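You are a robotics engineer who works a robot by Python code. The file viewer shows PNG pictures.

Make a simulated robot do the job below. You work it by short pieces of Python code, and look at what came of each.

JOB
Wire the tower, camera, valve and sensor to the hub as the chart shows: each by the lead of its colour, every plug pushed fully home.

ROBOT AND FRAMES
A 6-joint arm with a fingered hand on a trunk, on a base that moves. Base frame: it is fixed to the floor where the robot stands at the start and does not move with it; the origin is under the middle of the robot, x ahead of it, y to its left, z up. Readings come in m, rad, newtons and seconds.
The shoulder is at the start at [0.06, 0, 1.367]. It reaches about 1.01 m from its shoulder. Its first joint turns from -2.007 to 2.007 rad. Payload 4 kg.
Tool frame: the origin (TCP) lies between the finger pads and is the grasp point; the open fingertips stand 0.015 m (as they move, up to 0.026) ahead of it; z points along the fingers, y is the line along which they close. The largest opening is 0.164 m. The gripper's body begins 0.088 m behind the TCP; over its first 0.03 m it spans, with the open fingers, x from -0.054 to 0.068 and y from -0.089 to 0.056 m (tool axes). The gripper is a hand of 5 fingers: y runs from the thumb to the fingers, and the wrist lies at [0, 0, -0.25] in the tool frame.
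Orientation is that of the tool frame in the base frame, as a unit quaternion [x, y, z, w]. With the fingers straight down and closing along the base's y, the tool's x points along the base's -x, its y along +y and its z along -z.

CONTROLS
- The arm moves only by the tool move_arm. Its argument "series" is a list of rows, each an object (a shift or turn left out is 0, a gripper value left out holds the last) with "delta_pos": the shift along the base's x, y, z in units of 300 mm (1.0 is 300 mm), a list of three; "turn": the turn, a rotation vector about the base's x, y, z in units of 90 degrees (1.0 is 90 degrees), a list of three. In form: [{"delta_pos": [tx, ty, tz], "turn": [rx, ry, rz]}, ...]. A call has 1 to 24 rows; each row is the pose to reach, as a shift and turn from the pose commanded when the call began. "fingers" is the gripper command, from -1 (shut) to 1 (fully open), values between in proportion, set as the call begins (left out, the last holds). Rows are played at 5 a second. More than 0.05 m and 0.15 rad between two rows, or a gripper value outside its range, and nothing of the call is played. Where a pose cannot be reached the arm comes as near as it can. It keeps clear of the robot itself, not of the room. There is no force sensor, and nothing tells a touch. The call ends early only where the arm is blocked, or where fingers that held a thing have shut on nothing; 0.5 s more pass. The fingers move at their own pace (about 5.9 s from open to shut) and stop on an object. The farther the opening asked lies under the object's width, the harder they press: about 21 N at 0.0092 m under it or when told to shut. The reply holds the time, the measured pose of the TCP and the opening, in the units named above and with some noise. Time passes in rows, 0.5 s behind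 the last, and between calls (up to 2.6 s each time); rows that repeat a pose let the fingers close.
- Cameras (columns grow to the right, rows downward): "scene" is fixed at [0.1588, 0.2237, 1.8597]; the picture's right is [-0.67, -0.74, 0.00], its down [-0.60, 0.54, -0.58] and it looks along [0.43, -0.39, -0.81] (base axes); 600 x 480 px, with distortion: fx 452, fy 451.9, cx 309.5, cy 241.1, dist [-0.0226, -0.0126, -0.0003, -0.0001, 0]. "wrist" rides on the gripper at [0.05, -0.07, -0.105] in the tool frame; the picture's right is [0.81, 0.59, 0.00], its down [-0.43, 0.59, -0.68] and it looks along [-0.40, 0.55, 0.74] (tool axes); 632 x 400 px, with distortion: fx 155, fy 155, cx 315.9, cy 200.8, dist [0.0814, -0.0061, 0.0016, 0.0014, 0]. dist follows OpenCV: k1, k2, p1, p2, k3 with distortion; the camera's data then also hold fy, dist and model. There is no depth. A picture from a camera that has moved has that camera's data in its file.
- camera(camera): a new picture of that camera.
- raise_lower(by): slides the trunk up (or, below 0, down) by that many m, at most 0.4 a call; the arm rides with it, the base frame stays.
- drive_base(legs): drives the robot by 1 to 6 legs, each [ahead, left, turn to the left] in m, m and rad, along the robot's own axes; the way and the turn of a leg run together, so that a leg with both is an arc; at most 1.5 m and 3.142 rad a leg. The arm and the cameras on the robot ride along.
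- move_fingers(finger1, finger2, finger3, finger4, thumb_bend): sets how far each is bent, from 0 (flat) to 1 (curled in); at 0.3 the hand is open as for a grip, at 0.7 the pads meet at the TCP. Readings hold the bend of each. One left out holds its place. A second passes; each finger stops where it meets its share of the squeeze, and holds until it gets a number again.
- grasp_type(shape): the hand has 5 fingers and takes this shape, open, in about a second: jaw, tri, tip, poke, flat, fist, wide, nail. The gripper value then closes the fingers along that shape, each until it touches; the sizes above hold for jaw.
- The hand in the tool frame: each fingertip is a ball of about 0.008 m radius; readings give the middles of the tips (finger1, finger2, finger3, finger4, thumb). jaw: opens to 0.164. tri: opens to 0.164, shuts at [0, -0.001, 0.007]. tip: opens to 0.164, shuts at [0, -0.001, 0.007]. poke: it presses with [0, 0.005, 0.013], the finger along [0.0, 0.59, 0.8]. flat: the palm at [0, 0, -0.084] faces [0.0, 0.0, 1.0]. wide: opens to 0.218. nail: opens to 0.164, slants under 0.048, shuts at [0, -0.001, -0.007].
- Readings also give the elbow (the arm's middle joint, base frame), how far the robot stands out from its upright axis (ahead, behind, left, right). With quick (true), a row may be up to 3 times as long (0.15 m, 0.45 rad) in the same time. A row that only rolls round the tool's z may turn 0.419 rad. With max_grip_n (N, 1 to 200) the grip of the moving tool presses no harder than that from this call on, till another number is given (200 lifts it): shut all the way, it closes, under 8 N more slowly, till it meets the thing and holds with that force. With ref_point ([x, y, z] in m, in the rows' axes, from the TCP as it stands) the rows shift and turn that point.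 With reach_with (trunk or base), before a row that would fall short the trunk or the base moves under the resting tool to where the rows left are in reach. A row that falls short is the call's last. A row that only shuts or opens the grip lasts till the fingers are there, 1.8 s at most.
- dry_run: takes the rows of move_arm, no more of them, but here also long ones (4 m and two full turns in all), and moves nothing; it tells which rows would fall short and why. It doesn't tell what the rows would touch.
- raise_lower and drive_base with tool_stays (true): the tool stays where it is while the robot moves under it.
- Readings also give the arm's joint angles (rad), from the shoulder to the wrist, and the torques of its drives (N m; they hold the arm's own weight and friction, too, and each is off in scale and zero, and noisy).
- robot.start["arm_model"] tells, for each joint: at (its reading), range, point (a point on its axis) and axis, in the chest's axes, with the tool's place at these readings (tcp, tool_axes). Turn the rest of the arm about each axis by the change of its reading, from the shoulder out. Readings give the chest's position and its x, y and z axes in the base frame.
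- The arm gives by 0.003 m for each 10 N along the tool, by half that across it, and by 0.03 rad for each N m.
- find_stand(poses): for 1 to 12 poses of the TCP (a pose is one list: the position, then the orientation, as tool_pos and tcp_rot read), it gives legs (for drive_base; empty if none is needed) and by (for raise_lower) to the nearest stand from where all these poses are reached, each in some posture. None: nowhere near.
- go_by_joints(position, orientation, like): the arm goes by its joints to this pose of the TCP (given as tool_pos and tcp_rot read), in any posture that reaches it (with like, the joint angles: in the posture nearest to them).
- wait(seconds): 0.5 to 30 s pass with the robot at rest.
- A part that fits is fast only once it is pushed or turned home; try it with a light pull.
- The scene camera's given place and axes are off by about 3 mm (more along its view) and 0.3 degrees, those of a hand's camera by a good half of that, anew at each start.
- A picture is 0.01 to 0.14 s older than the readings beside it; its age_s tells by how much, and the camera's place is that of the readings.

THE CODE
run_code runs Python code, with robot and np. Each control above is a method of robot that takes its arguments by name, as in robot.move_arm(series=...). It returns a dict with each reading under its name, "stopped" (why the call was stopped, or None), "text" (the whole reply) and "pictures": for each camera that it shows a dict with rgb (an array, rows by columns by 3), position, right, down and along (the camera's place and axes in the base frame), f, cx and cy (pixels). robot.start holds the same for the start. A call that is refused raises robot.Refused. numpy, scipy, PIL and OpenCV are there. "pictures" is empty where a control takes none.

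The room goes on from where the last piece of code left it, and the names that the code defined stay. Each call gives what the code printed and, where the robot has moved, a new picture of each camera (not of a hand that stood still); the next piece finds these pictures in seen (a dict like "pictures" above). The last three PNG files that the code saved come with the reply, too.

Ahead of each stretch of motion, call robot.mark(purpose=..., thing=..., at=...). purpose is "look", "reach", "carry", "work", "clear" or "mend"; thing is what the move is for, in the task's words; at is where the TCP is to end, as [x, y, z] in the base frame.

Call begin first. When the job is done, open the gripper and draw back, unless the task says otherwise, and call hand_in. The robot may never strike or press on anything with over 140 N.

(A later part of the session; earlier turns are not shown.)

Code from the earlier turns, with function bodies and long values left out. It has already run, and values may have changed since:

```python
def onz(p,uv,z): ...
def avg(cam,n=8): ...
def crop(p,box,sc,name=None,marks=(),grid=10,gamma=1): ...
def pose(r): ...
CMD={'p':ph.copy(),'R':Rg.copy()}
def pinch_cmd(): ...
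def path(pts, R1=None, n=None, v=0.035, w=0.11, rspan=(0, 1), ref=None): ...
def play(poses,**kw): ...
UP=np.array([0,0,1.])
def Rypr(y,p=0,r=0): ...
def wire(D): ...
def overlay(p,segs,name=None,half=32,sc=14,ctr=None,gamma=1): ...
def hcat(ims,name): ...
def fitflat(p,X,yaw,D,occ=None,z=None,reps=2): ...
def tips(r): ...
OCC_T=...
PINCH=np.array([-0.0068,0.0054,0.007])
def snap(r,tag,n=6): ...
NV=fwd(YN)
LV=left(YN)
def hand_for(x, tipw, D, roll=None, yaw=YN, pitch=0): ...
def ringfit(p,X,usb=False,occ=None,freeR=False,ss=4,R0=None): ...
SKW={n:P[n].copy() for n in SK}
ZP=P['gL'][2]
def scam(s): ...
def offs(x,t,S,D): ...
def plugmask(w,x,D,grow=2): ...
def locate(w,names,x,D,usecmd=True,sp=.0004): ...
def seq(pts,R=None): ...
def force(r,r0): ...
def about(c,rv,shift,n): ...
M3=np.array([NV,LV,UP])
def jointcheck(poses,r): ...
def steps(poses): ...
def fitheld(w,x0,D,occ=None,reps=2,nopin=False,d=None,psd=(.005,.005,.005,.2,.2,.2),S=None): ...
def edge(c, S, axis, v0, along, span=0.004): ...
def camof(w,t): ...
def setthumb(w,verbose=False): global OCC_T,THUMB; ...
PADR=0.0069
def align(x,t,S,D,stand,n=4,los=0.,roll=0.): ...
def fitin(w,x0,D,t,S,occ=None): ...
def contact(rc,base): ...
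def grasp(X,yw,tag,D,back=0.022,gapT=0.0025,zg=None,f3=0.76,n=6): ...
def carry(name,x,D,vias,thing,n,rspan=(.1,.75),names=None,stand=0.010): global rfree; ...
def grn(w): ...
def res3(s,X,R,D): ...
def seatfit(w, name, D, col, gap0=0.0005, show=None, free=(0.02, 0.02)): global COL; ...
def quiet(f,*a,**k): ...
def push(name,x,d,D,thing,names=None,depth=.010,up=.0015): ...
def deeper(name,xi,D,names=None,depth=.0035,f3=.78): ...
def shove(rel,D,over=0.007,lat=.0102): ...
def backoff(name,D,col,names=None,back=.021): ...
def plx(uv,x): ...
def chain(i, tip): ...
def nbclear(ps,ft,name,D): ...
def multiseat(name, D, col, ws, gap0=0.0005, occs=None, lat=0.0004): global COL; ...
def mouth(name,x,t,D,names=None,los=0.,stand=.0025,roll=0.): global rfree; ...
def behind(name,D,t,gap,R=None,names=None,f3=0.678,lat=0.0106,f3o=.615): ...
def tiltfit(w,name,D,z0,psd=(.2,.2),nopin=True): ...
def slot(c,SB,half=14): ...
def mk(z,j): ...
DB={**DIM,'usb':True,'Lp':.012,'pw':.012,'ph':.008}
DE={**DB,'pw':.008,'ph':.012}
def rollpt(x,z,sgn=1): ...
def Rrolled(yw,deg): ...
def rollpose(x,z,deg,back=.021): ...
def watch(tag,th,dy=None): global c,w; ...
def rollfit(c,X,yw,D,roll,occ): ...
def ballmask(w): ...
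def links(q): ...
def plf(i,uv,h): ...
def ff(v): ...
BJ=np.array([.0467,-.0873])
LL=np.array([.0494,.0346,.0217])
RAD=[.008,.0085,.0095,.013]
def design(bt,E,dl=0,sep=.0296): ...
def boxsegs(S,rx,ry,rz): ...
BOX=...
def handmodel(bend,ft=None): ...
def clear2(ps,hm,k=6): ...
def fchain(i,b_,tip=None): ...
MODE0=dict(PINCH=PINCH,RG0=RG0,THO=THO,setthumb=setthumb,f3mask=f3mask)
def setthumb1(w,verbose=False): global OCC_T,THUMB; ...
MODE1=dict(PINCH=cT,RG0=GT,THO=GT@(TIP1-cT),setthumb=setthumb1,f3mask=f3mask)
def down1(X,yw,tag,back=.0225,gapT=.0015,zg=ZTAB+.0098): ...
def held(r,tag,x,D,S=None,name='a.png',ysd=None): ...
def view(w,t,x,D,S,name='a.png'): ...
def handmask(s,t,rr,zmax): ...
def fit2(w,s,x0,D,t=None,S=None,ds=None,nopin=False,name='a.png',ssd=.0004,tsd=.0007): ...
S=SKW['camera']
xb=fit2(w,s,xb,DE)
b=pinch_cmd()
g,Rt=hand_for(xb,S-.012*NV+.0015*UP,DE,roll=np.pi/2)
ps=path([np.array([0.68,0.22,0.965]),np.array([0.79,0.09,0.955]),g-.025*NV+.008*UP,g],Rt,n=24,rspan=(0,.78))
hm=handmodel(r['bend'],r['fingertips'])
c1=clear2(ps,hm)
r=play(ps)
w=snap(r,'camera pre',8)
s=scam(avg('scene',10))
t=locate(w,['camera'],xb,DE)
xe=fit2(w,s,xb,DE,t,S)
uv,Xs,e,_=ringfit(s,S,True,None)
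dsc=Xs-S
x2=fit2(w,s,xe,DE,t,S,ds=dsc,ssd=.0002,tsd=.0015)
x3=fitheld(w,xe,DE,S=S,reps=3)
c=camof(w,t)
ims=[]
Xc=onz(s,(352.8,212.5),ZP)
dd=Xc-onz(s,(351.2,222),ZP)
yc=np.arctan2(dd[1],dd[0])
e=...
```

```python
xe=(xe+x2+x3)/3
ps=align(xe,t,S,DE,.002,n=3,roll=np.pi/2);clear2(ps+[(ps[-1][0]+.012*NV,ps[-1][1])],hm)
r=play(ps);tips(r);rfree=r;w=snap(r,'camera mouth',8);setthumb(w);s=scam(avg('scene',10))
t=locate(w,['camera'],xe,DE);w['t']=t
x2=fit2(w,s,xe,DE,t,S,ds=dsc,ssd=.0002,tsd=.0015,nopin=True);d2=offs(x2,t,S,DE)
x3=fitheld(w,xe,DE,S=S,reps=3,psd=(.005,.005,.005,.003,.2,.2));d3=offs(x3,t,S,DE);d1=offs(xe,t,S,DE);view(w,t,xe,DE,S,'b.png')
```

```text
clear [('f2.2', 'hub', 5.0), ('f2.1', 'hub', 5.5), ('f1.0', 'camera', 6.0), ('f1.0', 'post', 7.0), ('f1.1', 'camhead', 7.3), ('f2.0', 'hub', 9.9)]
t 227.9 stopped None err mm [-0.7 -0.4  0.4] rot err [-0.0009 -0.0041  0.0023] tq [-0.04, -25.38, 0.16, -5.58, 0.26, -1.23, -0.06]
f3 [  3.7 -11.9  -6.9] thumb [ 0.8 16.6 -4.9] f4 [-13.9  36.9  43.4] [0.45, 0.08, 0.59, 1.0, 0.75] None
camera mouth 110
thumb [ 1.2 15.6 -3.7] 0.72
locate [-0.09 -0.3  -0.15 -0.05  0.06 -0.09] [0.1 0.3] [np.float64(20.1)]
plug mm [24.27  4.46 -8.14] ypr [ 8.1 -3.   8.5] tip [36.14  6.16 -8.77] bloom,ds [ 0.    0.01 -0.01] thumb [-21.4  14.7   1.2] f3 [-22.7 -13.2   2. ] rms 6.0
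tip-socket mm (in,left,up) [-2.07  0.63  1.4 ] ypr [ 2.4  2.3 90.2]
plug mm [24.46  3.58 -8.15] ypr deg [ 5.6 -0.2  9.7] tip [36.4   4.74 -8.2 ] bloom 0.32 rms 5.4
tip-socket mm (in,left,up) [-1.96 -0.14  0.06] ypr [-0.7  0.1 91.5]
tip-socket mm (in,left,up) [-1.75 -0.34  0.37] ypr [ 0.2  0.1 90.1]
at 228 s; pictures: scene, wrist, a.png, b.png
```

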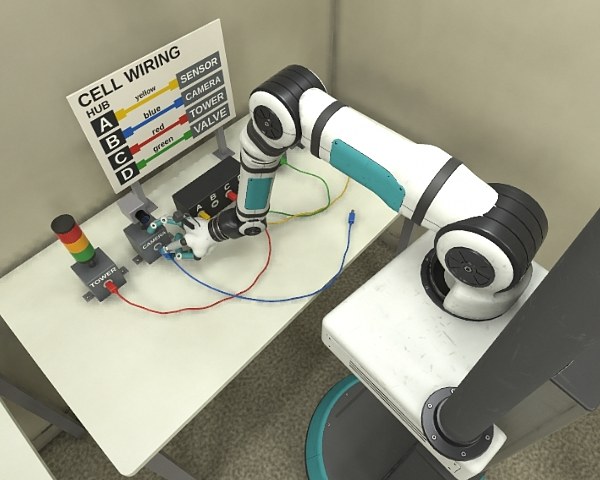

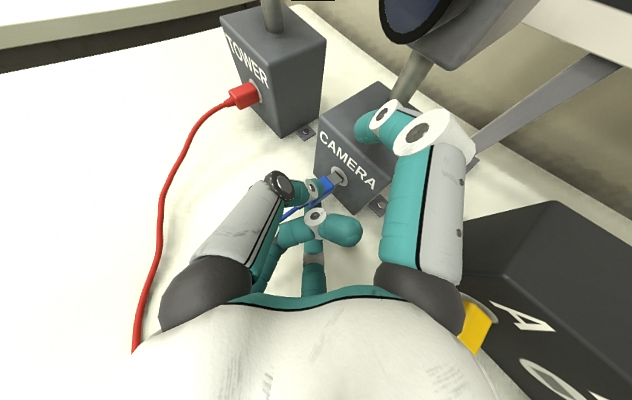

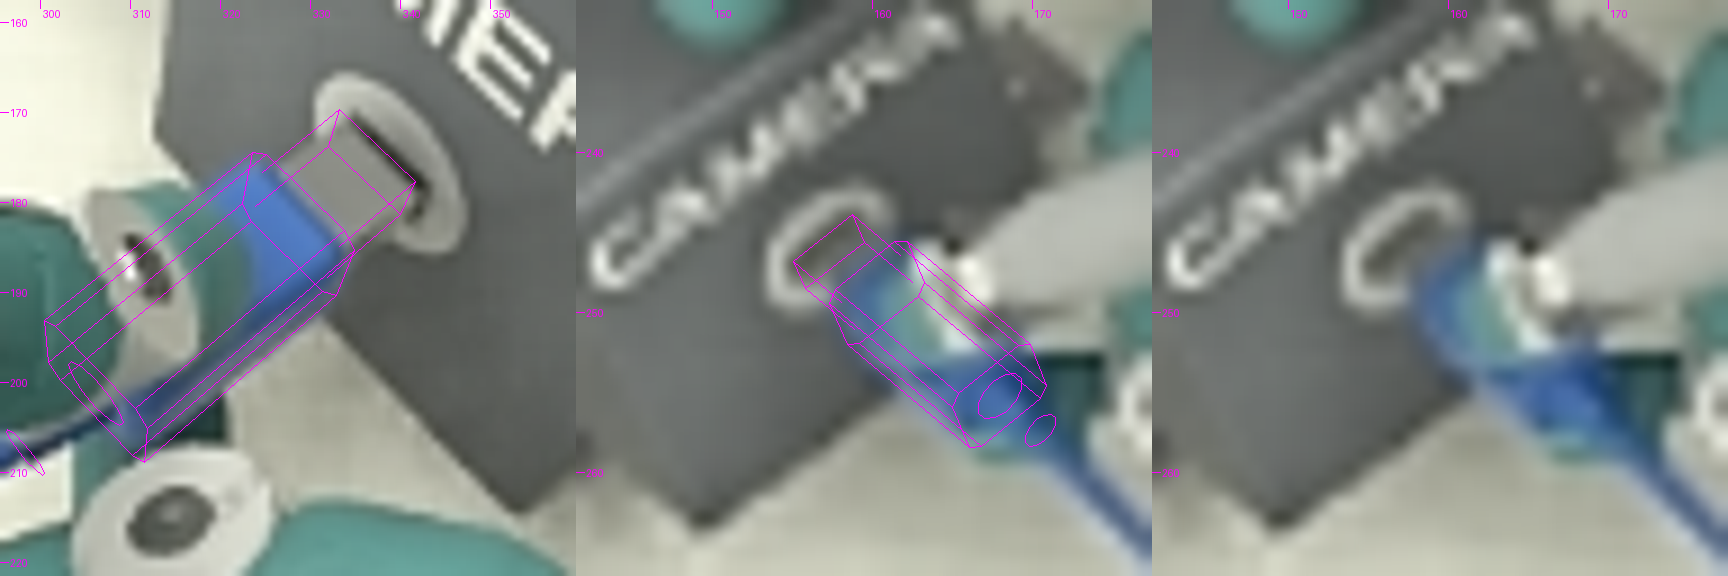

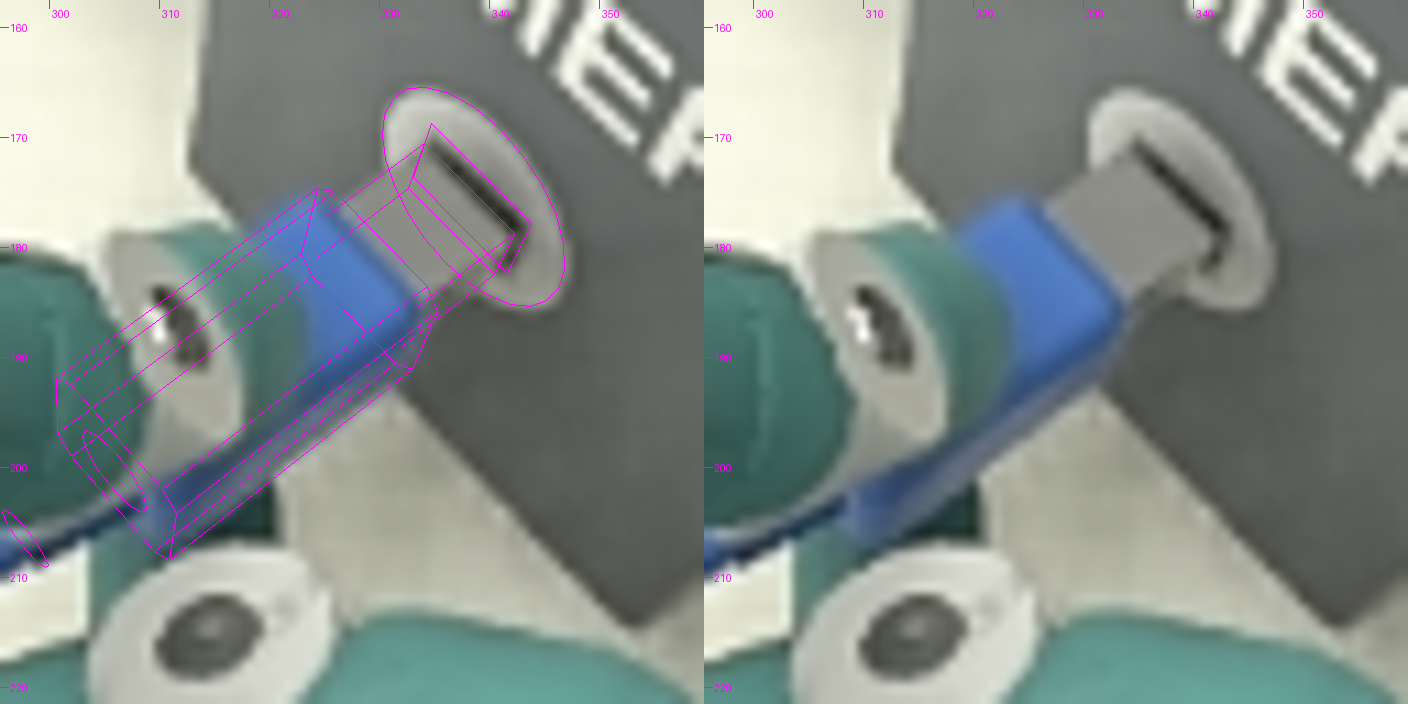

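```python
def check1(r,tag,x,name='camera'):
    S=SKW[name];tips(r);force(r,rfree);w=snap(r,tag,8);setthumb(w);t=locate(w,[name],x,DE,False,.0006);w['t']=t
    x=fitheld(w,x,DE,nopin=True,S=S,reps=3,psd=(.005,.005,.005,.02,.2,.2));offs(x,t,S,DE);x,gap=fitin(w,x,DE,t,S);view(w,t,x,DE,S);w['x']=x
    print('pinch rel',(M3@(t[0]+t[1]@PINCH-S)*1000).round(1),'cmd',(M3@(pinch_cmd()-S)*1000).round(1));clear2([t],handmodel(r['bend'],r['fingertips']));return x,t,gap
d=.45*d1+.4*d3+.15*d2;b=pinch_cmd()-d
robot.mark(purpose='work',thing='blue plug into the camera',at=(CMD['p']-d+.01*NV).tolist())
r=play(seq([b+k*NV for k in(-.0005,.001,.003,.005)]));xi,t,gap=check1(r,'camera in',xe)
```

```text
t 229.0 stopped None err mm [-2.  -0.1 -1.3] rot err [-0.0016 -0.0032  0.0049] tq [0.03, -27.07, 0.17, -6.05, 0.69, -1.32, 0.0]
f3 [  1.6 -12.   -7.8] thumb [ 0.8 16.6 -4.9] f4 [-13.9  36.9  43.4] [0.45, 0.08, 0.59, 1.0, 0.75] None
force by hand N (in,left,up) [ 2.1 -0.3  0.2] res [ 1.3  1.  -1.8 -1.2 -0.  -1.6]
camera in 111
thumb [ 1.2 15.6 -3.5] 0.72
locate [ 0.31 -0.31  0.05 -0.02 -0.02 -0.05] [0.1 0. ] [np.float64(20.5)]
plug mm [23.07  3.48 -8.21] ypr deg [ 5.8 -1.4 12.5] tip [35.01  4.69 -8.52] bloom 0.14 rms 4.5
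tip-socket mm (in,left,up) [ 2.71  0.33 -0.51] ypr [ 0.6  0.2 94.3]
IN: plug mm [22.75  3.77 -7.99] [ 6.6 -0.6 13.7] gap,left,up [ 9.58  0.02 -0.01] ypr to socket [-0.1  1.1 95.5] rms 4.5
pinch rel [-32.7  -7.8  -0.6] cmd [-31.1  -7.2   0.1]
clear [('f1.0', 'camera', 5.0), ('f2.1', 'hub', 5.1), ('f2.2', 'hub', 7.9), ('f2.0', 'hub', 9.6), ('f1.1', 'camhead', 13.2), ('f1.1', 'lens', 13.5)]
at 229 s; pictures: scene, wrist, a.png
```

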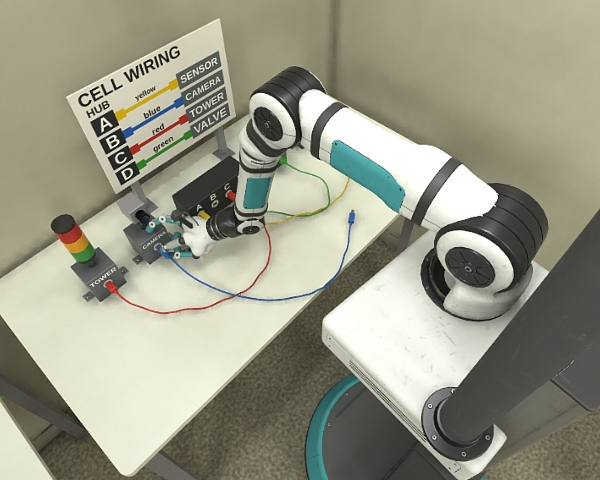

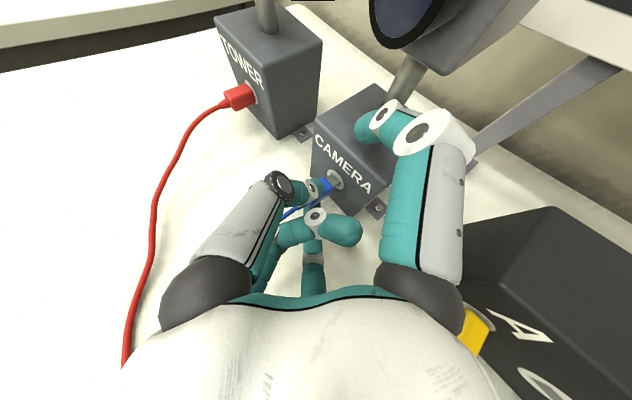

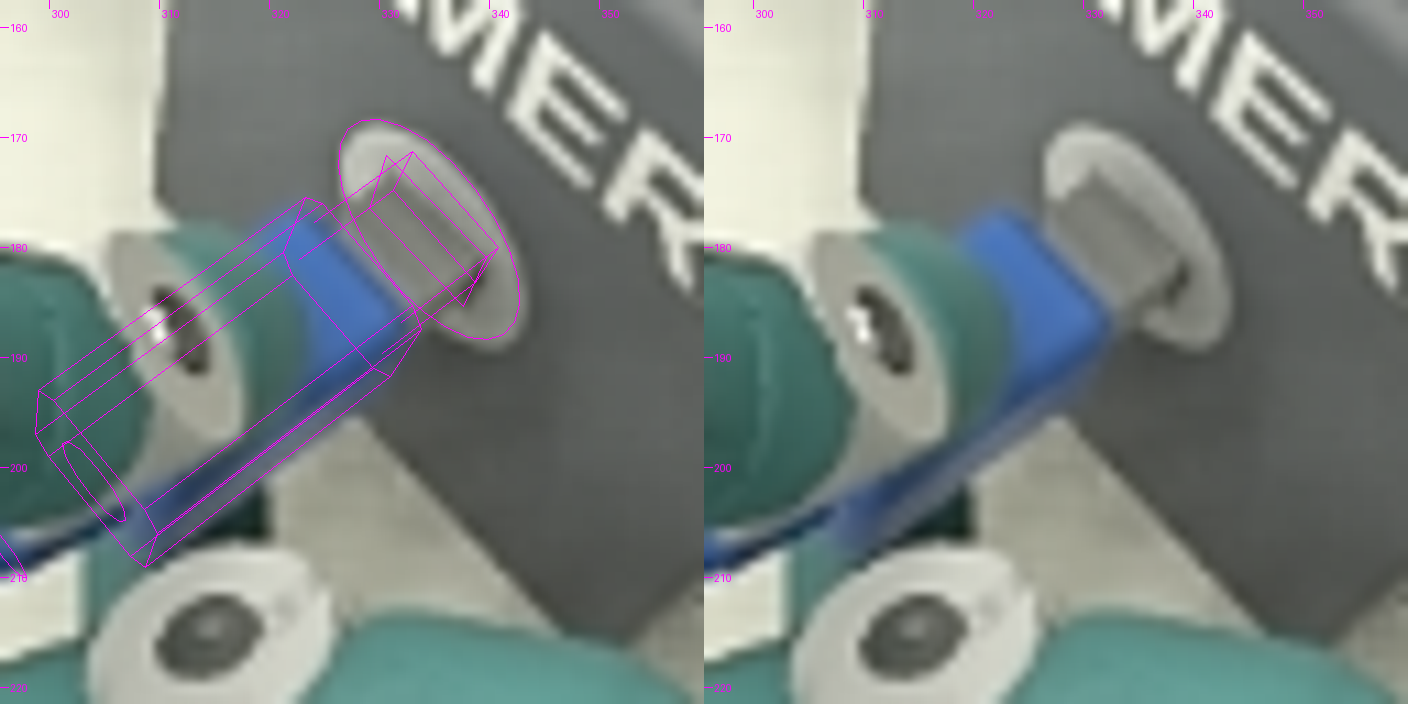

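```python
ps=about(S+(CMD['p']-t[0]),-np.radians(2)*NV,.0055*NV+.0006*UP,4);clear2(ps,hm)
r=play(ps);xi,t,gap=check1(r,'camera in2',xi)
```

```text
clear [('f2.1', 'hub', 5.7), ('f1.0', 'camera', 5.8), ('f2.2', 'hub', 5.8), ('f1.1', 'camhead', 6.1), ('f1.0', 'post', 6.6), ('f1.1', 'lens', 9.7)]
t 230.3 stopped None err mm [-0.9  0.4 -1.2] rot err [-0.0026  0.0039 -0.0005] tq [-0.06, -26.78, -0.07, -6.25, 0.51, -1.13, -0.04]
f3 [  1.6 -12.   -7.8] thumb [ 1.  16.1 -3.6] f4 [-13.9  36.9  43.4] [0.45, 0.08, 0.59, 1.0, 0.75] None
force by hand N (in,left,up) [ 2.3  0.4 -1.1] res [ 0.5  1.8 -0.5 -0.  -0.4 -0.8]
camera in2 112
thumb [ 1.3 15.2 -3.1] 0.69
locate [ 0.54  0.03  0.26  0.01 -0.06 -0.01] [ 0.2 -0.1] [np.float64(15.8)]
plug mm [18.4   2.65 -7.2 ] ypr deg [ 6.4 -2.3 14.6] tip [30.31  3.99 -7.68] bloom -0.07 rms 4.0
tip-socket mm (in,left,up) [ 3.55  0.24 -0.39] ypr [ 1.5  0.1 94.4]
IN: plug mm [18.27  2.87 -7.11] [ 7.1 -1.8 14.2] gap,left,up [ 8.56  0.06 -0.04] ypr to socket [ 1.1  0.9 94. ] rms 4.5
pinch rel [-27.1  -7.    0.1] cmd [-25.6  -7.2   1. ]
clear [('f1.0', 'camera', 5.2), ('f2.2', 'hub', 6.5), ('f2.1', 'hub', 6.5), ('f1.1', 'camhead', 7.6), ('f1.0', 'post', 7.9), ('f1.1', 'lens', 10.0)]
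at 230 s; pictures: scene, wrist, a.png
```

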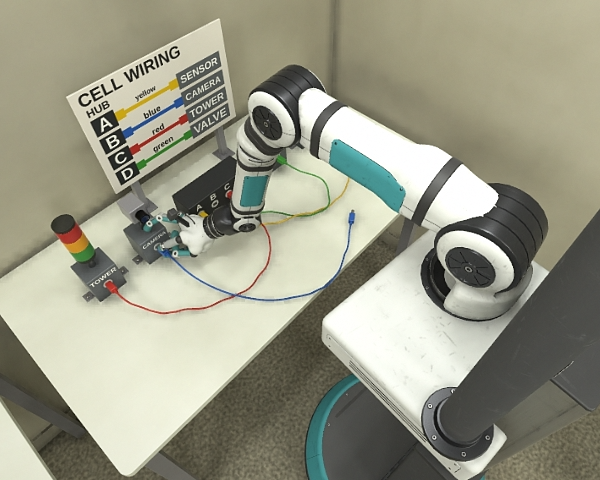

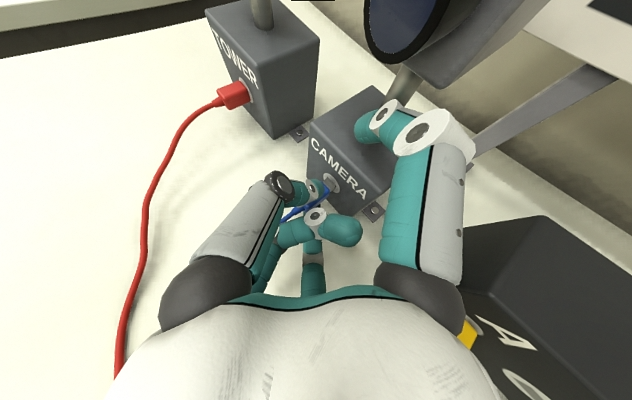

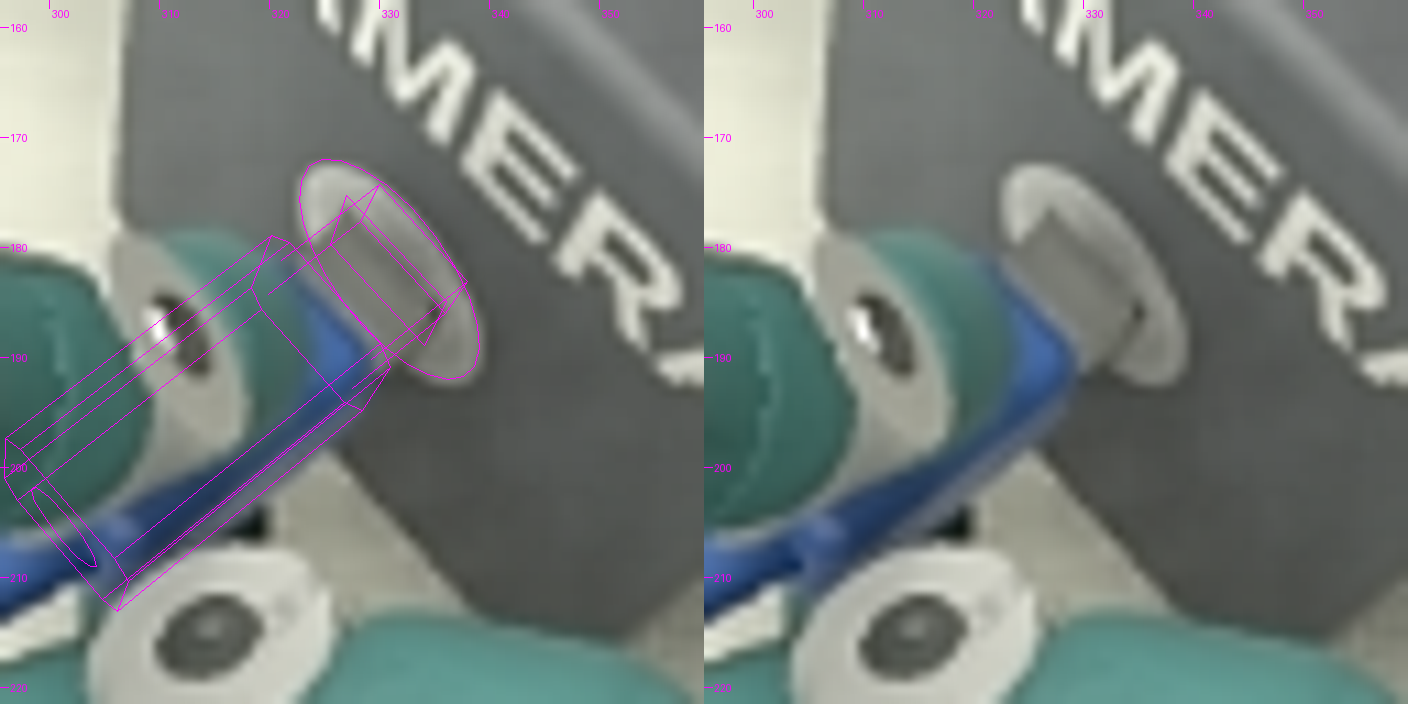

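```python
r=robot.move_fingers(finger3=0.73);xi,t,gap=check1(r,'camera firm',xi)
c0=S+(CMD['p']-t[0])
ps=[about(c0,np.radians(ro)*NV+np.radians(yy)*UP+np.radians(pp)*LV,a*NV,1)[0] for a,ro,yy,pp in((.001,-2,-1,1),(.002,-4,-2.5,0),(.0027,-4.5,-1,-1),(.003,-4,-1,.5))];clear2(ps,hm)
r=play(ps);xi,t,gap=check1(r,'camera in3',xi)
```

```text
f3 [  1.6 -12.   -7.8] thumb [ 0.3 16.6 -4.7] f4 [-13.9  36.9  43.4] [0.45, 0.08, 0.59, 1.0, 0.75] None
force by hand N (in,left,up) [1.7 0.2 0.3] res [ 0.6  1.  -0.7 -0.4 -0.2 -1.3]
camera firm 113
thumb [ 1.4 15.4 -3.5] 0.7
locate [ 0.94 -0.49  0.28 -0.03 -0.09 -0.07] [ 0.4 -0.1] [np.float64(21.3)]
plug mm [18.08  2.79 -7.37] ypr deg [ 6.6 -2.  14.2] tip [30.    4.17 -7.8 ] bloom 0.25 rms 5.5
tip-socket mm (in,left,up) [ 3.54 -0.31 -0.38] ypr [ 1.3  0.2 94.1]
IN: plug mm [17.64  3.06 -7.56] [ 7.7 -2.1 13.3] gap,left,up [ 8.87 -0.11  0.06] ypr to socket [ 1.5  1.3 93.2] rms 5.1
pinch rel [-26.8  -7.7  -0. ] cmd [-25.6  -7.2   1. ]
clear [('f1.0', 'camera', 5.0), ('f2.2', 'hub', 5.6), ('f2.1', 'hub', 5.8), ('f1.1', 'camhead', 7.4), ('f1.0', 'post', 7.5), ('f2.0', 'hub', 9.8)]
clear [('f1.1', 'camhead', 2.8), ('f1.0', 'post', 3.1), ('f1.1', 'lens', 3.2), ('f1.2', 'lens', 5.9), ('f1.0', 'camera', 6.0), ('f2.1', 'hub', 6.9)]
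t 232.5 stopped None err mm [-1.6 -1.2  0.2] rot err [ 0.0003  0.0004 -0.001 ] tq [0.09, -29.2, 0.28, -8.61, 0.85, -1.37, -0.09]
f3 [  0.9 -11.2  -8.7] thumb [ 0.3 16.6 -4.7] f4 [-13.9  36.9  43.4] [0.45, 0.08, 0.59, 1.0, 0.75] None
force by hand N (in,left,up) [ 6.6  1.5 -1.9] res [ 0.4  3.3  0.4  0.8 -1.1 -0.8]
camera in3 114
thumb [ 1.2 15.8 -3.8] 0.73
locate [-0.26 -0.12 -0.14 -0.01  0.03 -0.01] [-0.1  0.1] [np.float64(20.1)]
plug mm [16.68  3.15 -7.73] ypr deg [ 6.9 -2.2 15. ] tip [28.58  4.59 -8.2 ] bloom 0.39 rms 5.4
tip-socket mm (in,left,up) [ 3.54 -0.32  1.19] ypr [ 0.4  0.4 91. ]
IN: plug mm [16.51  2.47 -8.08] [ 4.3 -3.4 14.6] gap,left,up [ 8.7  -0.08  0.02] ypr to socket [ 0.9 -2.5 90.6] rms 5.1
pinch rel [-25.6  -7.6   1.6] cmd [-22.7  -6.7   1.7]
clear [('f1.1', 'lens', 4.7), ('f1.1', 'camhead', 5.1), ('f1.0', 'camera', 6.0), ('f1.0', 'post', 6.1), ('f2.1', 'hub', 6.8), ('f2.2', 'hub', 7.4)]
at 232 s; pictures: scene, wrist, a.png
```

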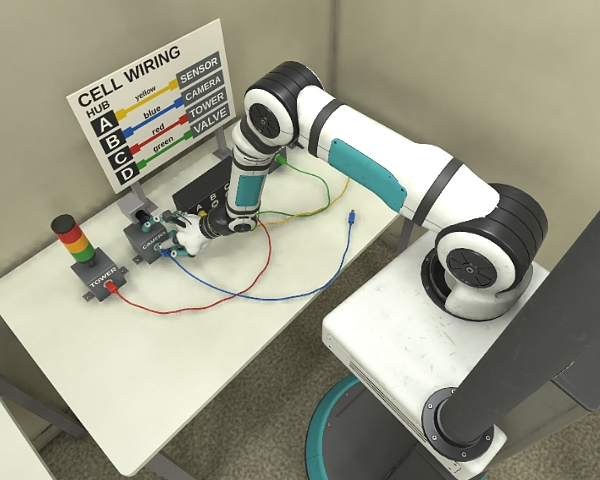

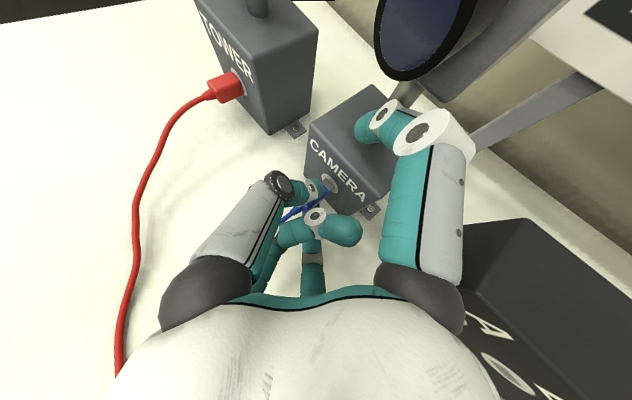

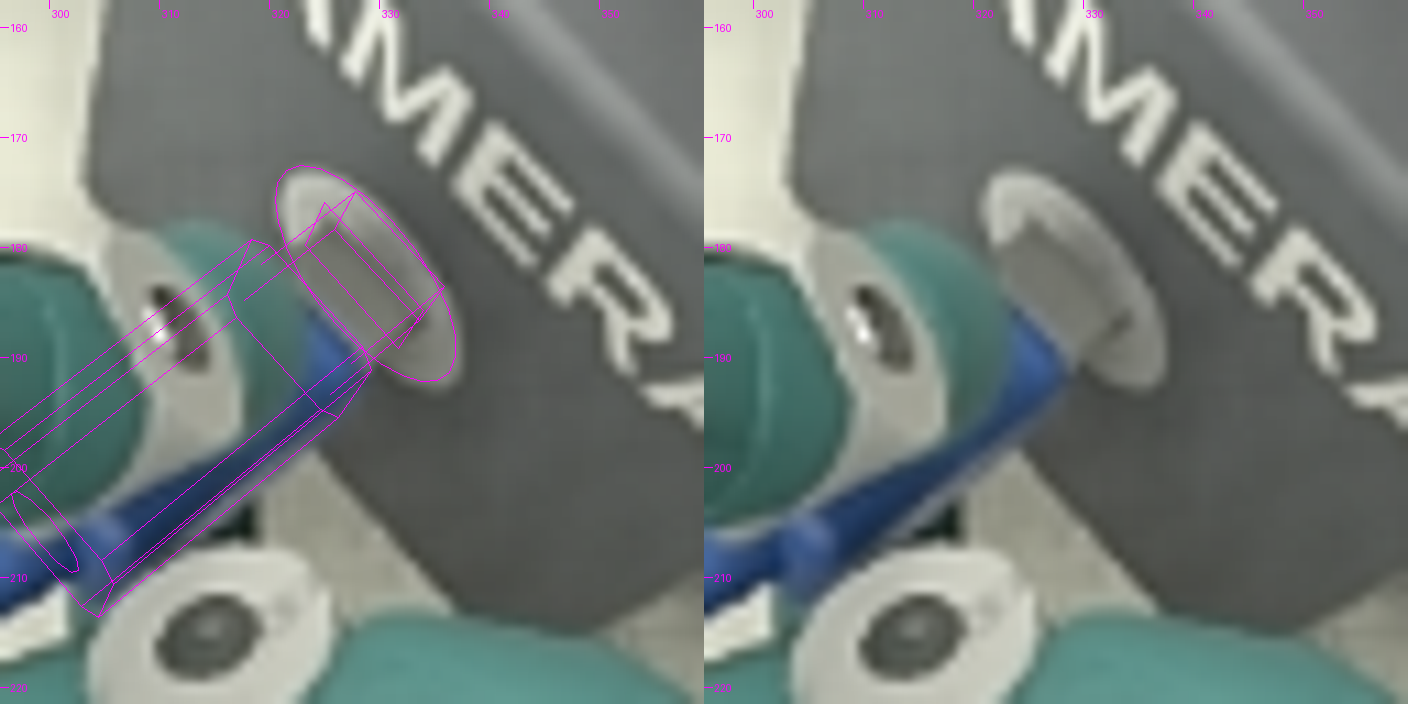

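```python
b=pinch_cmd()-.0012*UP
ps=seq([b+a*NV+l*LV+u*UP for a,l,u in((0,-.001,-.0016),(.0003,-.003,0),(.0005,-.0005,.0014),(.0007,.002,0),(.0008,0,-.0013),(.0008,-.0006,0))]);clear2(ps,hm)
r=play(ps);xi,t,gap=check1(r,'camera in4',xi)
```

```text
clear [('f1.1', 'camhead', 2.3), ('f1.0', 'post', 2.3), ('f1.0', 'camera', 3.2), ('f1.1', 'lens', 3.6), ('f2.2', 'hub', 4.6), ('f2.1', 'hub', 4.8)]
t 234.1 stopped None err mm [-2.3  0.1 -1. ] rot err [-0.0014  0.0003 -0.0017] tq [0.48, -29.02, 0.51, -7.84, 0.84, -1.52, 0.03]
f3 [  0.9 -11.2  -8.7] thumb [ 0.3 16.6 -4.7] f4 [-13.9  36.9  43.4] [0.45, 0.08, 0.59, 1.0, 0.74] None
force by hand N (in,left,up) [4.3 0.  0.4] res [ 0.7  2.3 -0.2 -0.1 -0.7 -2.6]
camera in4 115
thumb [ 1.  16.  -3.9] 0.79
locate [ 0.92 -0.48  0.3  -0.03 -0.08 -0.06] [ 0.4 -0.1] [np.float64(20.5)]
plug mm [15.67  2.4  -7.33] ypr deg [ 3.6 -1.7 15.3] tip [27.64  3.15 -7.68] bloom 0.05 rms 4.8
tip-socket mm (in,left,up) [ 4.02 -1.03 -2.09] ypr [-0.9 -2.8 91.2]
IN: plug mm [15.48  3.72 -7.9 ] [ 8.5 -1.4 15.1] gap,left,up [ 7.99  0.04 -0.07] ypr to socket [ 0.   2.  90.9] rms 4.9
pinch rel [-24.   -7.6  -0.4] cmd [-21.9  -7.3   0.5]
clear [('f1.0', 'camera', 3.9), ('f1.0', 'post', 4.4), ('f1.1', 'camhead', 5.3), ('f1.1', 'lens', 6.0), ('f2.1', 'hub', 6.9), ('f2.2', 'hub', 7.0)]
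at 234 s; pictures: scene, wrist, a.png
```

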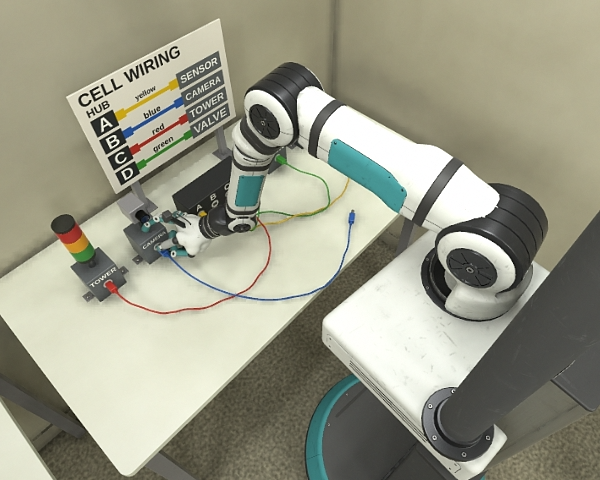

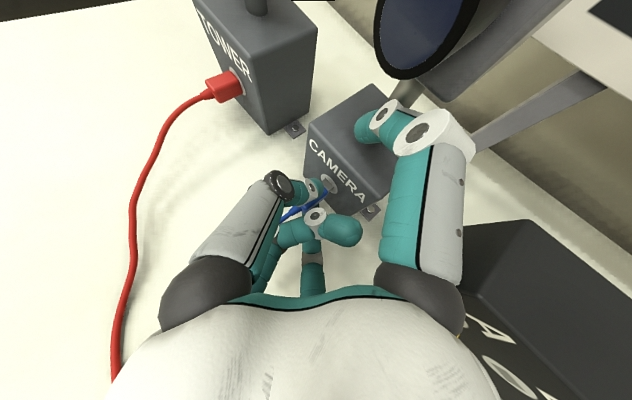

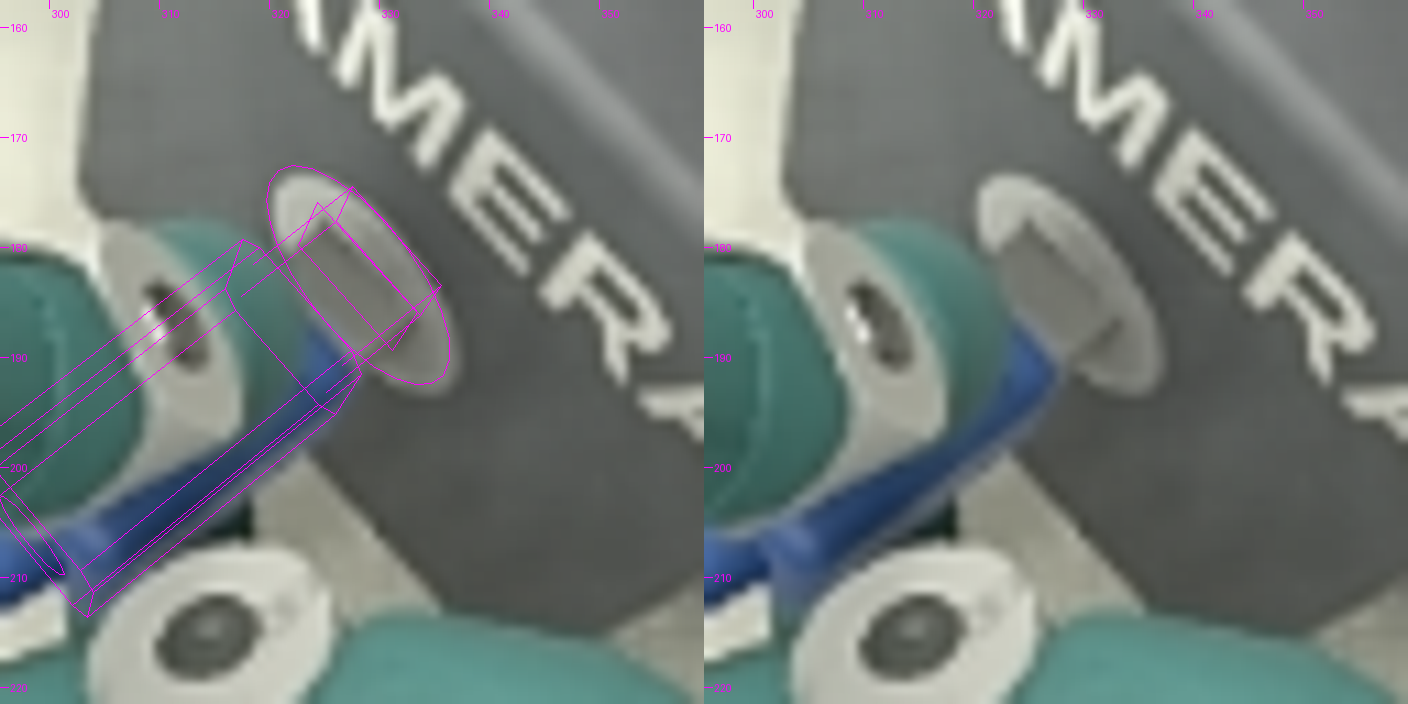

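```python
import inspect, types
fn=[k for k,v in globals().items() if isinstance(v,types.FunctionType)]
print(MODE0);print(MODE1);print(BOX);print(r['bend'],r['fingertips'])
p,R=pose(r);print(p,R.round(3))
print('tool axes in (in,left,up)',(M3@R).round(3))
for i,nm in enumerate(('f1','f2','f3','f4','th')):
    ch=fchain(i,r['bend'][i],r['fingertips'][i]);print(nm,[(M3@(t[0]+t[1]@c-S)*1000).round(1).tolist() for c in ch])
print(RAD,LL,BJ,PADR)
w=avg('wrist',6);s=avg('scene',6)
from PIL import Image
Image.fromarray(np.clip(w['rgb'],0,255).astype('uint8')).resize((1264,800),Image.LANCZOS).save('a.png')
Image.fromarray(np.clip(s['rgb'],0,255).astype('uint8')).resize((1200,960),Image.LANCZOS).save('b.png')
```

```text
{'PINCH': array([-0.0068,  0.0054,  0.007 ]), 'RG0': array([[ 0.5727,  0.2918,  0.766 ],
       [ 0.454 , -0.891 ,  0.    ],
       [ 0.6826,  0.3478, -0.6428]]), 'THO': array([-0.0008,  0.0174, -0.0008]), 'setthumb': <function setthumb at 0x7f2508da0900>, 'f3mask': <function f3mask at 0x7f25089e4540>, 'CTR': (320, 178)}
{'PINCH': array([-0.0091,  0.014 ,  0.003 ]), 'RG0': array([[ 0.6946,  0.3443,  0.6316],
       [ 0.6136, -0.7419, -0.2704],
       [ 0.3755,  0.5754, -0.7266]]), 'THO': array([-0.0001,  0.0148,  0.0003]), 'setthumb': <function setthumb1 at 0x7f25089e4cc0>, 'f3mask': <function f3mask at 0x7f25089e4540>, 'CTR': (328, 190)}
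[('tower', array([0.9063, 0.2162, 0.9062]), (0, 0.075), (-0.04, 0.04), (-0.05, 0.045)), ('camera', array([0.9211, 0.067 , 0.9062]), (0, 0.075), (-0.04, 0.04), (-0.05, 0.045)), ('valve', array([ 0.9647, -0.3702,  0.9062]), (0, 0.075), (-0.04, 0.04), (-0.05, 0.045)), ('sensor', array([ 0.9796, -0.5191,  0.9062]), (0, 0.075), (-0.04, 0.04), (-0.05, 0.045)), ('hub', array([ 0.943 , -0.1517,  0.9062]), (0, 0.075), (-0.104, 0.104), (-0.05, 0.045)), ('lamp', array([0.9063, 0.2162, 0.9062]), (0.008, 0.062), (-0.027, 0.027), (0.045, 0.21)), ('vtop', array([ 0.9647, -0.3702,  0.9062]), (0.008, 0.065), (-0.03, 0.03), (0.045, 0.095)), ('fork', array([ 0.9796, -0.5191,  0.9062]), (0.018, 0.05), (-0.032, 0.032), (0.045, 0.127)), ('camhead', array([0.9211, 0.067 , 0.9062]), (0.018, 0.075), (-0.021, 0.021), (0.092, 0.134)), ('lens', array([0.9211, 0.067 , 0.9062]), (-0.004, 0.018), (-0.013, 0.013), (0.1, 0.126)), ('post', array([0.9211, 0.067 , 0.9062]), (0.032, 0.047), (-0.007, 0.007), (0.044, 0.092))]
[0.45, 0.08, 0.59, 1.0, 0.74] [[0.056, -0.0181, 0.0073], [0.0675, 0.0933, -0.0095], [-0.0186, 0.0176, 0.0129], [0.0202, 0.0068, -0.0473], [-0.0005, -0.0009, 0.0021]]
[0.8987 0.0642 0.9213] [[ 0.769  0.312  0.559]
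 [-0.183 -0.729  0.659]
 [ 0.613 -0.609 -0.503]]
tool axes in (in,left,up) [[ 0.747  0.238  0.621]
 [-0.259 -0.756  0.601]
 [ 0.613 -0.609 -0.503]]
f1 [[19.6, 2.5, 56.9], [14.7, -9.0, 74.7], [-4.0, -29.8, 95.3], [-46.9, -54.3, 95.1]]
f2 [[44.4, -94.8, 4.4], [26.4, -99.5, 15.5], [-3.8, -99.6, 32.0], [-47.1, -89.4, 52.8]]
f3 [[-24.1, -1.9, -13.4], [-38.8, -20.0, -13.3], [-61.7, -49.4, -16.5], [-88.1, -75.2, 19.2]]
f4 [[-35.1, -40.0, 47.2], [-41.7, -24.1, 34.1], [-71.7, -11.0, 23.5], [-113.2, -31.4, 40.6]]
th [[-21.8, 0.9, 14.4], [-35.1, 2.2, 31.4], [-56.0, 6.1, 58.8], [-87.8, -18.5, 87.5]]
[0.008, 0.0085, 0.0095, 0.013] [0.0494 0.0346 0.0217] [ 0.0467 -0.0873] 0.0069
at 234 s; pictures: a.png, b.png
```

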